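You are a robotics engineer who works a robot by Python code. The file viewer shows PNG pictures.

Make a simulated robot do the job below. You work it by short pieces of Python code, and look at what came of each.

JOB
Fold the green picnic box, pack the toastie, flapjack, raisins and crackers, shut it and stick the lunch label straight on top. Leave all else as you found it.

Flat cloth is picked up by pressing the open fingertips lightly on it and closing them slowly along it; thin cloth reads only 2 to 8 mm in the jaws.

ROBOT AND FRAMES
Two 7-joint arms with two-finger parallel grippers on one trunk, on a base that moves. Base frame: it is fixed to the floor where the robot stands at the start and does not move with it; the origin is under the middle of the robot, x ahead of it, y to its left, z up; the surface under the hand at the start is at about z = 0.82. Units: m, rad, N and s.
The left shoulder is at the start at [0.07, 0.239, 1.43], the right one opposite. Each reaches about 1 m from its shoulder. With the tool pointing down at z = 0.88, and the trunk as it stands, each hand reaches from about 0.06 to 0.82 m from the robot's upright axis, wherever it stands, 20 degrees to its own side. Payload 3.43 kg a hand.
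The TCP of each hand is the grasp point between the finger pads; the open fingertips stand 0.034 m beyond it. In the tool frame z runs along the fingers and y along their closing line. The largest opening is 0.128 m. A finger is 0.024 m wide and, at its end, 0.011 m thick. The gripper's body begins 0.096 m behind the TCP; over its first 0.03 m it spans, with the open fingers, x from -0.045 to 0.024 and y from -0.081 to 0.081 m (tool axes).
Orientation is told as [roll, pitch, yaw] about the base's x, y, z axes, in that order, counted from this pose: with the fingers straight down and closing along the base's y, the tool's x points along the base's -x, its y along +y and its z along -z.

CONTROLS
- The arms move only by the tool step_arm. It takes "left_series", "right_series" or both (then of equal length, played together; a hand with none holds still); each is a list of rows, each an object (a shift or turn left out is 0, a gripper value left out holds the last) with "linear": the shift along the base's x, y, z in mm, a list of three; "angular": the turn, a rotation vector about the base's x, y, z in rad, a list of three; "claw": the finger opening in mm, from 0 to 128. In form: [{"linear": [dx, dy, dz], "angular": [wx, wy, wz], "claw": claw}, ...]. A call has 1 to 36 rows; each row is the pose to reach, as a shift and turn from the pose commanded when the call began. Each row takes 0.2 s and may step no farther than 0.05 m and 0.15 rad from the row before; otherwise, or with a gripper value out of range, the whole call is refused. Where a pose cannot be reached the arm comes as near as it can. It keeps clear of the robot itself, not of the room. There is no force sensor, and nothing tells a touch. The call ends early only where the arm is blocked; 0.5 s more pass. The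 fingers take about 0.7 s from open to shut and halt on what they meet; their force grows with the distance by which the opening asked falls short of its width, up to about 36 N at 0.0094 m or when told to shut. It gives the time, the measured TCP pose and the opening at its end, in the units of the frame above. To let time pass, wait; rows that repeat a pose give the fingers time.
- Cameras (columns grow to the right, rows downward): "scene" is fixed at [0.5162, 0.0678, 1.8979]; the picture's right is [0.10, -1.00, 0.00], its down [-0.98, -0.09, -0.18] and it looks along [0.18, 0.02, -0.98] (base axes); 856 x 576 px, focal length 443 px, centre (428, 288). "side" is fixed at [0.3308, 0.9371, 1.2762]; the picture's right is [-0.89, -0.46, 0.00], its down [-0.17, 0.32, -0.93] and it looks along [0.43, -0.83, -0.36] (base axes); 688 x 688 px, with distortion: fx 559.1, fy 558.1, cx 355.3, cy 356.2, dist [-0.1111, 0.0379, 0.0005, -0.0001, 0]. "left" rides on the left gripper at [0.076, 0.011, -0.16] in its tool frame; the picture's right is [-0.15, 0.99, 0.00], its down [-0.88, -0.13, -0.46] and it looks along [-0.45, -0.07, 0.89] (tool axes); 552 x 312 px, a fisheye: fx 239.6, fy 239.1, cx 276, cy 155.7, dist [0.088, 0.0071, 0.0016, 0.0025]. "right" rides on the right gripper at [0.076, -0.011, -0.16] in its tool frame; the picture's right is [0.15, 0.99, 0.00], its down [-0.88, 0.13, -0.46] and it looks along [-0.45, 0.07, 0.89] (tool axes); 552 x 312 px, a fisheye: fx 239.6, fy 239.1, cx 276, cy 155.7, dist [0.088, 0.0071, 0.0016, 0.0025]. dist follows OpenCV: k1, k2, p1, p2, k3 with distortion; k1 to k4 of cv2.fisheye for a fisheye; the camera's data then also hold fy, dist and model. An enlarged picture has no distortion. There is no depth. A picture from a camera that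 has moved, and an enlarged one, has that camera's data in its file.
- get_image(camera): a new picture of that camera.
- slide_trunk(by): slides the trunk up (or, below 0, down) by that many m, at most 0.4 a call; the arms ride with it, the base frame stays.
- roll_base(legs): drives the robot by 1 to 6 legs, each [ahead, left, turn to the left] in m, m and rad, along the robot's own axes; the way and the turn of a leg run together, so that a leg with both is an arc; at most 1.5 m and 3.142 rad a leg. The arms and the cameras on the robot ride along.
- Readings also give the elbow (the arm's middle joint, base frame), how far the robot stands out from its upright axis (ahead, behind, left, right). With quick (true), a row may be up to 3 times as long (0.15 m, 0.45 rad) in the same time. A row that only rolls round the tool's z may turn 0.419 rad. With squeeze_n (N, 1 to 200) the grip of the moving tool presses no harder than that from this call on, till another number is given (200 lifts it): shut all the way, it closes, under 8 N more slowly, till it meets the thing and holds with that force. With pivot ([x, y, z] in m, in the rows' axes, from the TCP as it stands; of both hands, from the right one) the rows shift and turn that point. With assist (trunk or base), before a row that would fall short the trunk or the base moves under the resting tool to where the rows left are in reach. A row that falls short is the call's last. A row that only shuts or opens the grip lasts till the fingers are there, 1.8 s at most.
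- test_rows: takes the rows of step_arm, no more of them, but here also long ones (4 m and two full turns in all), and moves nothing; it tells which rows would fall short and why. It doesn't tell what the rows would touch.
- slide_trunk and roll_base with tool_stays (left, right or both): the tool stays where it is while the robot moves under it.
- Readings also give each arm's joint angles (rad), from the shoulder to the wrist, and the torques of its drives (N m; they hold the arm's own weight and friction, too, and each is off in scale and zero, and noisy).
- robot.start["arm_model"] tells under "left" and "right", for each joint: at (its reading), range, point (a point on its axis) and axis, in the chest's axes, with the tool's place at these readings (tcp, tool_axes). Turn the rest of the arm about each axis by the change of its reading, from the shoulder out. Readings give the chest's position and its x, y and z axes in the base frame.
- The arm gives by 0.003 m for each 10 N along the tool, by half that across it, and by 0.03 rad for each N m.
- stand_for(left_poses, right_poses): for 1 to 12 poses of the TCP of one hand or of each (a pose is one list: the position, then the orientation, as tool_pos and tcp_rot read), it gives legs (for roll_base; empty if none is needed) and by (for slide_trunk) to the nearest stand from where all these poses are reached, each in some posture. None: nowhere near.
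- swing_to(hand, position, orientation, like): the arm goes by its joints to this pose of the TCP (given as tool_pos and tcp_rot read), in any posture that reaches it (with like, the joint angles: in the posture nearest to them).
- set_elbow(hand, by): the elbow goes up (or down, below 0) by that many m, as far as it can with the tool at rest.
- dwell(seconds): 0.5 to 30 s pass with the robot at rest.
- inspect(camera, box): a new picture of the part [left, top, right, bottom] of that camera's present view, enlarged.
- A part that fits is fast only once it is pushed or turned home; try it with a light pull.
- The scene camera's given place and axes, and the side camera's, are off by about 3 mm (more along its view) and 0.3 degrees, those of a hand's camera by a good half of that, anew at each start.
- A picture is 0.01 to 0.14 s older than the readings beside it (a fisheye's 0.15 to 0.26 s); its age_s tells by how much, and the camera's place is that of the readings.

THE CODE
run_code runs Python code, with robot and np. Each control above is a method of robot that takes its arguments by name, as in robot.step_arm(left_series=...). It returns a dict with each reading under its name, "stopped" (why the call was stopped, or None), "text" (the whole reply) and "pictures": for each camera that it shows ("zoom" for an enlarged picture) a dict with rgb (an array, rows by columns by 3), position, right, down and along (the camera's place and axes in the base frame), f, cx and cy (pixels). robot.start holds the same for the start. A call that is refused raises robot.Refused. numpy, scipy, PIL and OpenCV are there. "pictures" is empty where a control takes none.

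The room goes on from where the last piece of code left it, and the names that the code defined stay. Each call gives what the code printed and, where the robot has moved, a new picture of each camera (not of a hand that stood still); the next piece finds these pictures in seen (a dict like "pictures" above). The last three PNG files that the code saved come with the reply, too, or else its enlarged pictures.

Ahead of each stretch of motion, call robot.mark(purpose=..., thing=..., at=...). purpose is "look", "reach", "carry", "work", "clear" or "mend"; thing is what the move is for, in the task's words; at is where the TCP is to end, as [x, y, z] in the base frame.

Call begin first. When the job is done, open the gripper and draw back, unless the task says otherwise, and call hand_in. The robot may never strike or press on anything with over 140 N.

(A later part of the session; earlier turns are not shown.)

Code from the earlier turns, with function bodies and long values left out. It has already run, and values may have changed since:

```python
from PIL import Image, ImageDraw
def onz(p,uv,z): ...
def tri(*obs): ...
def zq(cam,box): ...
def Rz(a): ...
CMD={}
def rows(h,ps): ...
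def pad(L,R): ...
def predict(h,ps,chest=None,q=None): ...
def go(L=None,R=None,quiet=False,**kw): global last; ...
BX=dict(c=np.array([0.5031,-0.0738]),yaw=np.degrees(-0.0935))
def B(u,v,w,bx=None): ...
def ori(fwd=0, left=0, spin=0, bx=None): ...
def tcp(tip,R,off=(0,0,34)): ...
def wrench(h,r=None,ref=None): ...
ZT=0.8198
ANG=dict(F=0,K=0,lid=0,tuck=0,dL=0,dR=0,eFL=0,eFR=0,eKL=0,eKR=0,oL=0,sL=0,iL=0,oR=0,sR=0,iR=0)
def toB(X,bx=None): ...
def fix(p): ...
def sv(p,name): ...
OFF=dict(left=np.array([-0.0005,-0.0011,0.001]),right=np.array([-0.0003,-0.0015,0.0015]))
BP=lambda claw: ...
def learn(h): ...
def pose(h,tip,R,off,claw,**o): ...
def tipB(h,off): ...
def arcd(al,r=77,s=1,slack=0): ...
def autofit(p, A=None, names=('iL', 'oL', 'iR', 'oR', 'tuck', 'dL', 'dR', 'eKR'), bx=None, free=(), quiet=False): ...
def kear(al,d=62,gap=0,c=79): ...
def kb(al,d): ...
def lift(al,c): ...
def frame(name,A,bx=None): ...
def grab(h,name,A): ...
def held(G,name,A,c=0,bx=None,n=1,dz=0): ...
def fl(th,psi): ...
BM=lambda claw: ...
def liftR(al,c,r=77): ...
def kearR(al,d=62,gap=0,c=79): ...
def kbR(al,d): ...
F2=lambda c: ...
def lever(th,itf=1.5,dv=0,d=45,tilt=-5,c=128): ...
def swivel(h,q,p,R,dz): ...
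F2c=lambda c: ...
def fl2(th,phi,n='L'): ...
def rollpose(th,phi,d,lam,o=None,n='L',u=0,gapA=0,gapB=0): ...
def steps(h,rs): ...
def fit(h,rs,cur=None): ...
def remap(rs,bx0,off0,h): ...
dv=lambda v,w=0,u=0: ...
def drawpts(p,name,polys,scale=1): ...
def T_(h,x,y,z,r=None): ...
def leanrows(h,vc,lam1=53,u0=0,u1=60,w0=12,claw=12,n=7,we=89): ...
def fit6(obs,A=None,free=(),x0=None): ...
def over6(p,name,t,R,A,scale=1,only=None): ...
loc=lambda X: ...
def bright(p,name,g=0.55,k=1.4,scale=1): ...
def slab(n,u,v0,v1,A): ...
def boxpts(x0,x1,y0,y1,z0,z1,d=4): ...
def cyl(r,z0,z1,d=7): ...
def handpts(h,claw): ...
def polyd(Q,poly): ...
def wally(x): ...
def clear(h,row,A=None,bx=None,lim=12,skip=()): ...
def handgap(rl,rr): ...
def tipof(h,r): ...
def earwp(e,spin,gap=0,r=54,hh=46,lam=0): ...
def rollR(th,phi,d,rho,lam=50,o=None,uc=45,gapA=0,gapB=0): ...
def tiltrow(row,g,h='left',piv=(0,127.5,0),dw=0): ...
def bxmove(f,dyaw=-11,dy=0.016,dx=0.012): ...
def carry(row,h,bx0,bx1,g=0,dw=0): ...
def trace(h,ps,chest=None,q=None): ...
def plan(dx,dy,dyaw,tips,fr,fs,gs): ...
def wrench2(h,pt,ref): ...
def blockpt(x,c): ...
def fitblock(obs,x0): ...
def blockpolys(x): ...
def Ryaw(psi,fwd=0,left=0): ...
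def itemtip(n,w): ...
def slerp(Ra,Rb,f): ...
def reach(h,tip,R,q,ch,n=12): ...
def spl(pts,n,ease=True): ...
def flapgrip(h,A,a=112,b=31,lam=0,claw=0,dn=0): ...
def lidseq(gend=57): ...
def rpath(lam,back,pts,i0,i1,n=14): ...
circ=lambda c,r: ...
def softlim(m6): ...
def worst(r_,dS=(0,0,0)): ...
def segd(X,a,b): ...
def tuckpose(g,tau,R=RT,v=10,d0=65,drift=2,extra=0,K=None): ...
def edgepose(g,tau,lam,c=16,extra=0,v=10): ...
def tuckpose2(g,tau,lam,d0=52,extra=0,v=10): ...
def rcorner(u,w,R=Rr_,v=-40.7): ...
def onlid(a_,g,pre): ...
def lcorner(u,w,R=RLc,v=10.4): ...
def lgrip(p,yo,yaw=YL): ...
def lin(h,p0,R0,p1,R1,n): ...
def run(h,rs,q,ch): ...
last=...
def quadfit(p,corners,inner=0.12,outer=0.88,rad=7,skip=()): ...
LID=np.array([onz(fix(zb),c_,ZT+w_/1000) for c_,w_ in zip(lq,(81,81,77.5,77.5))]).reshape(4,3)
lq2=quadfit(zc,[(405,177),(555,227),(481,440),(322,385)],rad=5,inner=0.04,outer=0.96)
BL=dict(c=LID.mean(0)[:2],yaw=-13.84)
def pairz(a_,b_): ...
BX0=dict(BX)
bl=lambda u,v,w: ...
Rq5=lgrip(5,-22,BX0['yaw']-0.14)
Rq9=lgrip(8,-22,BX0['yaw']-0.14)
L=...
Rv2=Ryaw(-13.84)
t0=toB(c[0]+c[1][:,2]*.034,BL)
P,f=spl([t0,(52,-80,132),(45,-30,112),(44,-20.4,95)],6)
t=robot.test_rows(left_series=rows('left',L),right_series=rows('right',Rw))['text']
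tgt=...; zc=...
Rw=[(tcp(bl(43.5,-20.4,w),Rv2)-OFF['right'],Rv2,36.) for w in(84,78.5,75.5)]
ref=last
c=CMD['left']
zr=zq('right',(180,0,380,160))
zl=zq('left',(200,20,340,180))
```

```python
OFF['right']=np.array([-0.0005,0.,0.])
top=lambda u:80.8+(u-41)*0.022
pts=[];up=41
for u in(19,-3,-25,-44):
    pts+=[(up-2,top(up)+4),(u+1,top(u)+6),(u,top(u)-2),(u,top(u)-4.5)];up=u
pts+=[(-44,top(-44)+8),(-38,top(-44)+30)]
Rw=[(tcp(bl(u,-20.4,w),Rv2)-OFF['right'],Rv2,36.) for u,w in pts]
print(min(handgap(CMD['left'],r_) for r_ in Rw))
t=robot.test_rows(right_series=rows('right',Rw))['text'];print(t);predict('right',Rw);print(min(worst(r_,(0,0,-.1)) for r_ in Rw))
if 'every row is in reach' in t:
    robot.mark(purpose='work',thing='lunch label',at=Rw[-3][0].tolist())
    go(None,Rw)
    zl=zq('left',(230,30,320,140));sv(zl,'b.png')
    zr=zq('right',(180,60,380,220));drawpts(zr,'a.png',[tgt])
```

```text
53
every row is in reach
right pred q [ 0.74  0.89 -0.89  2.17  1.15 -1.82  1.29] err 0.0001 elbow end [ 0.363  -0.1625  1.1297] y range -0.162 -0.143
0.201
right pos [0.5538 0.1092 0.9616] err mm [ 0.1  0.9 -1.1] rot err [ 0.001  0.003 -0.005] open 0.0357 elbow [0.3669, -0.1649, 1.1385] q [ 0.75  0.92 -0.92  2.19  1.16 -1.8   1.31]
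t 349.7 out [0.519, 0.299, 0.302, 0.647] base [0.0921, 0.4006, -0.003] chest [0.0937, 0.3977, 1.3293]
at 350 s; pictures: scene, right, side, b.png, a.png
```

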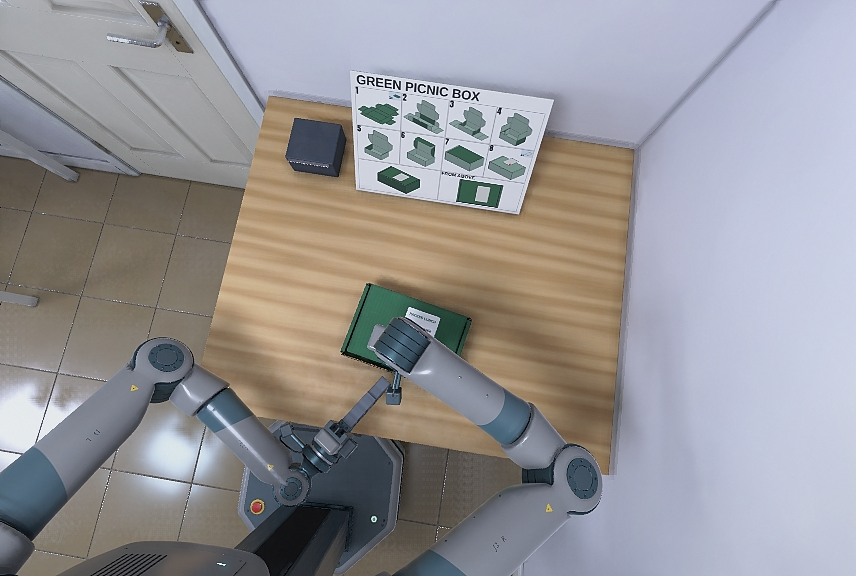

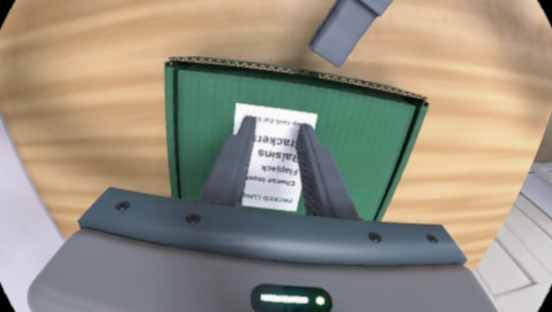

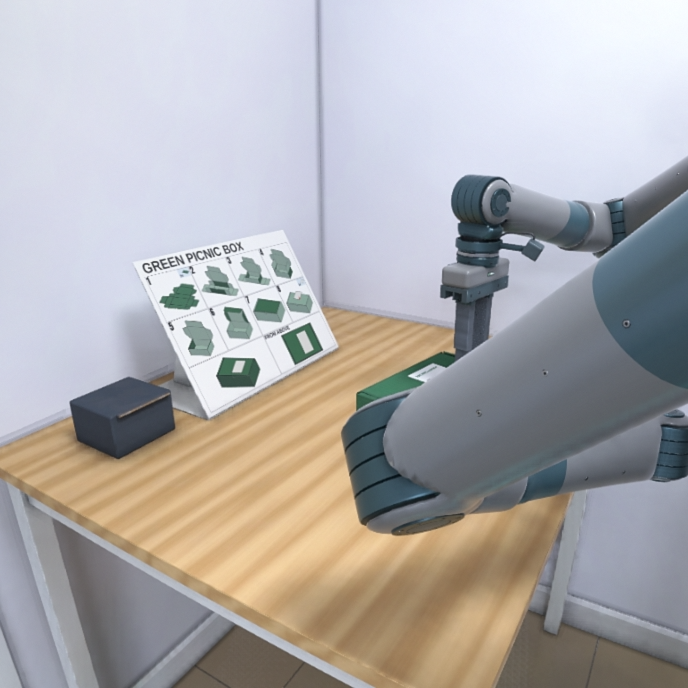

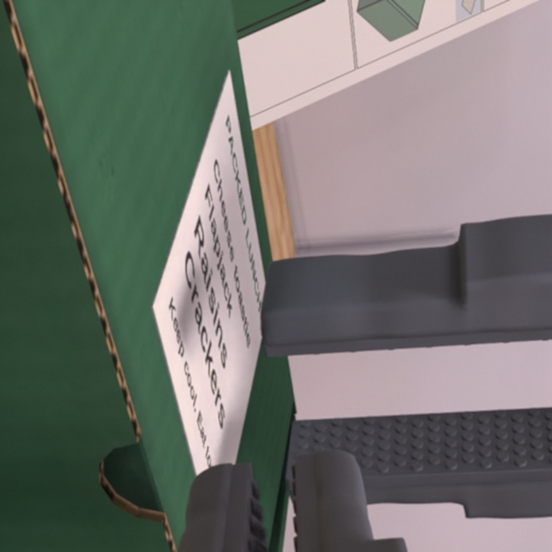

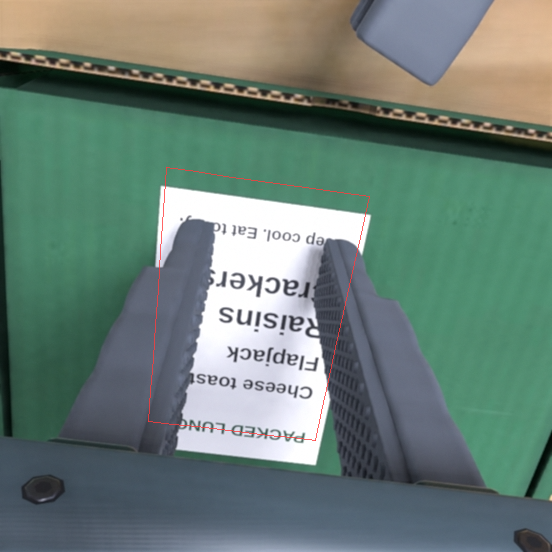

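```python
c=CMD['right'];t0=toB(c[0]+c[1][:,2]*.034,BL);RW=ori(0,12,0)
P,f=spl([t0,(-15,-55,155),(30,-120,182),(70,-160,190)],7)
Rw=[(tcp(bl(*p_),slerp(c[1],RW,f_)),slerp(c[1],RW,f_),36+f_*92) for p_,f_ in zip(P,f)]
c=CMD['left']
P,f=spl([c[0],c[0]+[0.005,0.06,0.04],c[0]+[0.04,0.15,0.09],c[0]+[0.07,0.21,0.12]],7)
L=[(p_,c[1],7+f_*121) for p_,f_ in zip(P,f)]
L=fit('left',L);Rw=fit('right',Rw);Lp,Rp_=pad(L,Rw)
print([handgap(a_,b_) for a_,b_ in zip(Lp,Rp_)],[clear('left',r_,lim=20) for r_ in L],[clear('right',r_,lim=20) for r_ in Rw],min(worst(r_,(0,0,-.1)) for r_ in Rw))
t=robot.test_rows(left_series=rows('left',Lp),right_series=rows('right',Rp_))['text'];print(t);predict('left',L);predict('right',Rw)
if 'every row is in reach' in t and min(worst(r_,(0,0,-.1)) for r_ in Rw)>0.115:
    robot.mark(purpose='clear',thing='green picnic box',at=Rw[-1][0].tolist())
    go(L,Rw)
    zc=zq('scene',(330,272,490,400));sv(zc,'b.png')
```

```text
[76, 108, 151, 205, 263, 312, 341] [{}, {}, {}, {}, {}, {}, {}] [{}, {}, {}, {}, {}, {}, {}] 0.137
every row is in reach
left pred q [ 1.18  0.43 -2.2   2.46 -0.72 -1.57  0.21] err 0.0000 elbow end [0.5214 0.7913 1.1617] y range 0.59 0.791
right pred q [ 0.79  1.18 -0.7   1.81  1.49 -1.62  0.74] err 0.0000 elbow end [ 0.3017 -0.2325  1.2189] y range -0.232 -0.175
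left pos [0.5299 0.3813 1.0522] err mm [ 0.2  2.5 -1.7] rot err [-0.001  0.002 -0.006] open 0.1279 elbow [0.5099, 0.8062, 1.1455] q [ 1.12  0.47 -2.14  2.47 -0.73 -1.52  0.15]
right pos [ 0.6243 -0.0598  1.0434] err mm [1.4 0.2 0.3] rot err [-0.     0.001 -0.008] open 0.1274 elbow [0.2979, -0.231, 1.2231] q [ 0.78  1.2  -0.69  1.83  1.5  -1.61  0.75]
t 351.7 out [0.58, 0.299, 0.49, 0.714] base [0.0921, 0.4006, -0.003] chest [0.093, 0.3977, 1.33]
at 352 s; pictures: scene, right, left, side, b.png
```

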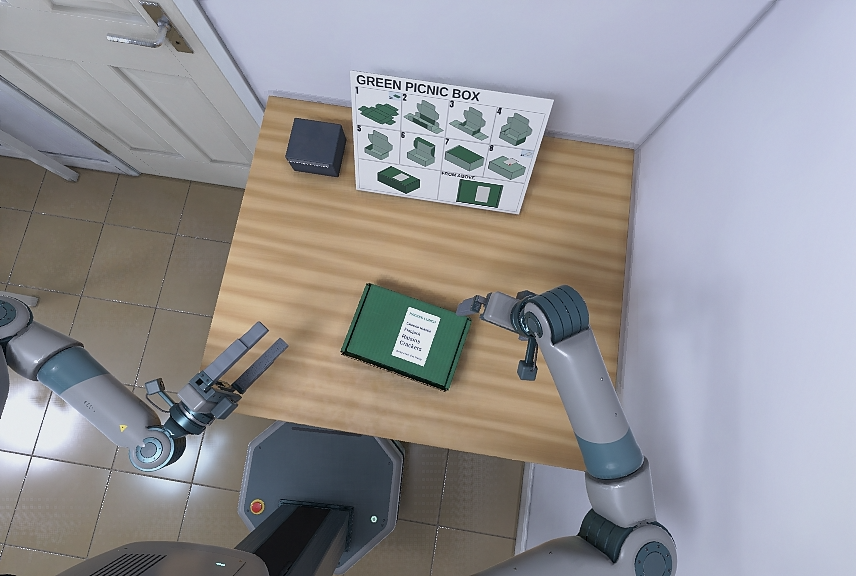

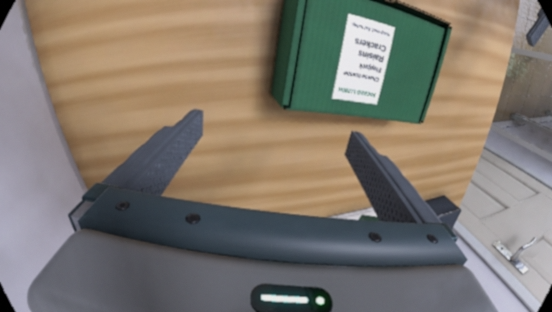

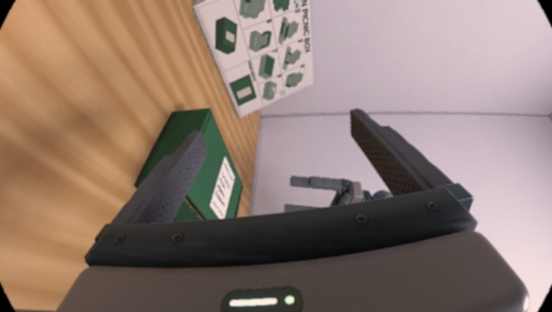

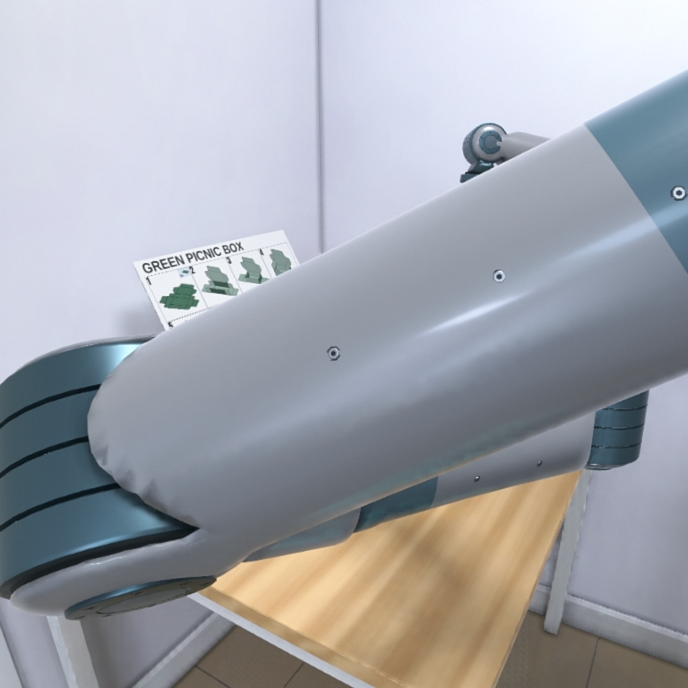

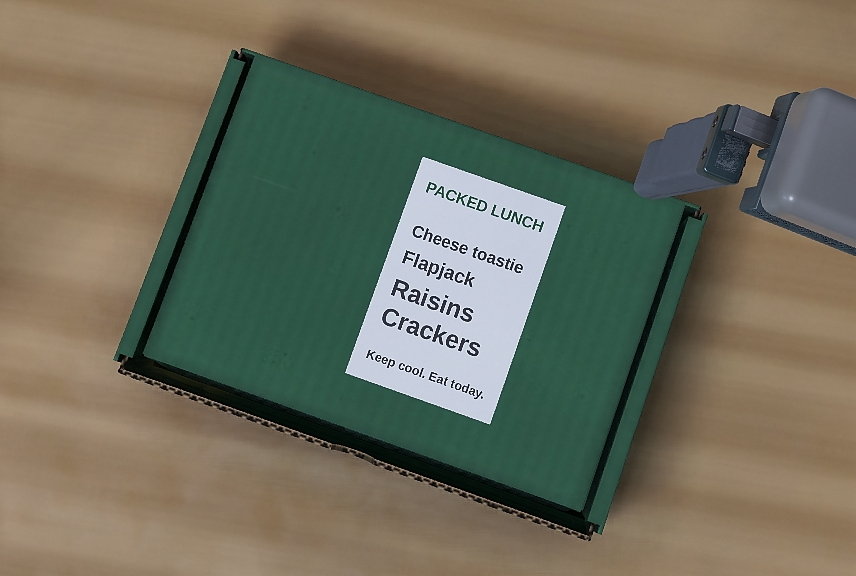

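```python
lq=quadfit(zc,[(254,53),(686,202),(582,512),(142,355)],rad=4,inner=0.08,outer=0.8)
LID2=np.array([onz(fix(zc),c_,ZT+w_/1000) for c_,w_ in zip(lq,(81,81,77.5,77.5))]).reshape(4,3)
lb=quadfit(zc,[(423,157),(566,206),(490,424),(345,372)],rad=4)
LB=np.array([onz(fix(zc),c_,ZT+w_/1000) for c_,w_ in zip(lb,(80.7,80.7,78.2,78.2))]).reshape(4,3)
def yaws(Q): return [round(float(np.degrees(np.arctan2(*(Q[j]-Q[i])[1::-1]))+k),2) for i,j,k in((3,0,0),(2,1,0),(1,0,-90),(2,3,-90))]
print(yaws(LID2),yaws(LB));B2=dict(c=LID2.mean(0)[:2],yaw=np.mean(yaws(LID2)));print(toB(LB,B2).round(1),toB(LB,B2).mean(0))
now=robot.get_image(camera='scene')['pictures']['scene']['rgb'];st=robot.start['pictures']['scene']['rgb']
Image.fromarray(np.vstack([st,now])).save('a.png')
zr=zq('right',(255,0,470,135));bright(zr,'b.png',0.7,1.0,1)
```

```text
[-13.77, -13.76, -13.88, -13.8] [-13.8, -13.83, -13.76, -13.88]
[[ 58.5  17.3  80.7]
 [ 58.5 -59.   80.7]
 [-55.8 -58.9  78.2]
 [-55.7  17.3  78.2]] [  1.3832 -20.8111  79.45  ]
at 352 s; pictures: a.png, b.png
```

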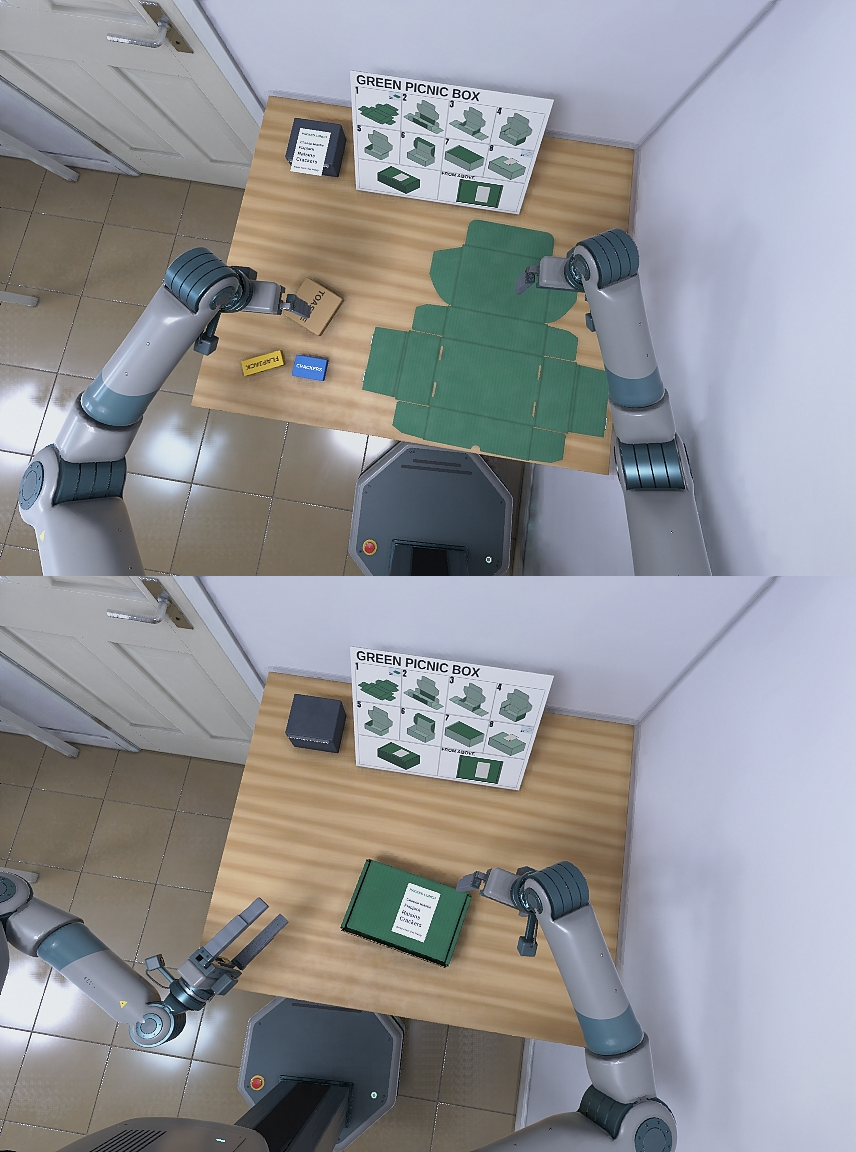

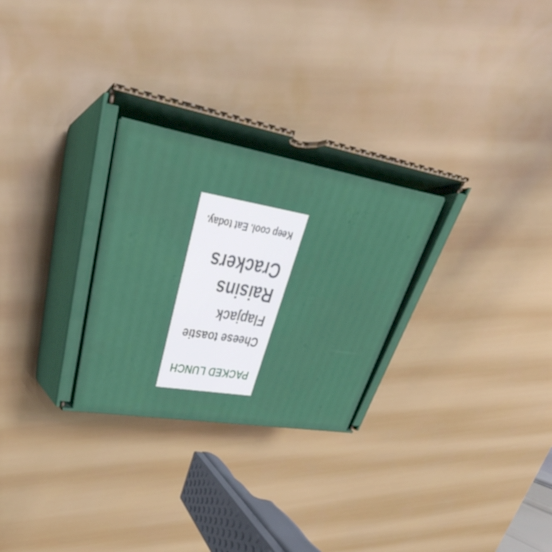

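Request:
hand_in()

```text
Handed in.
```

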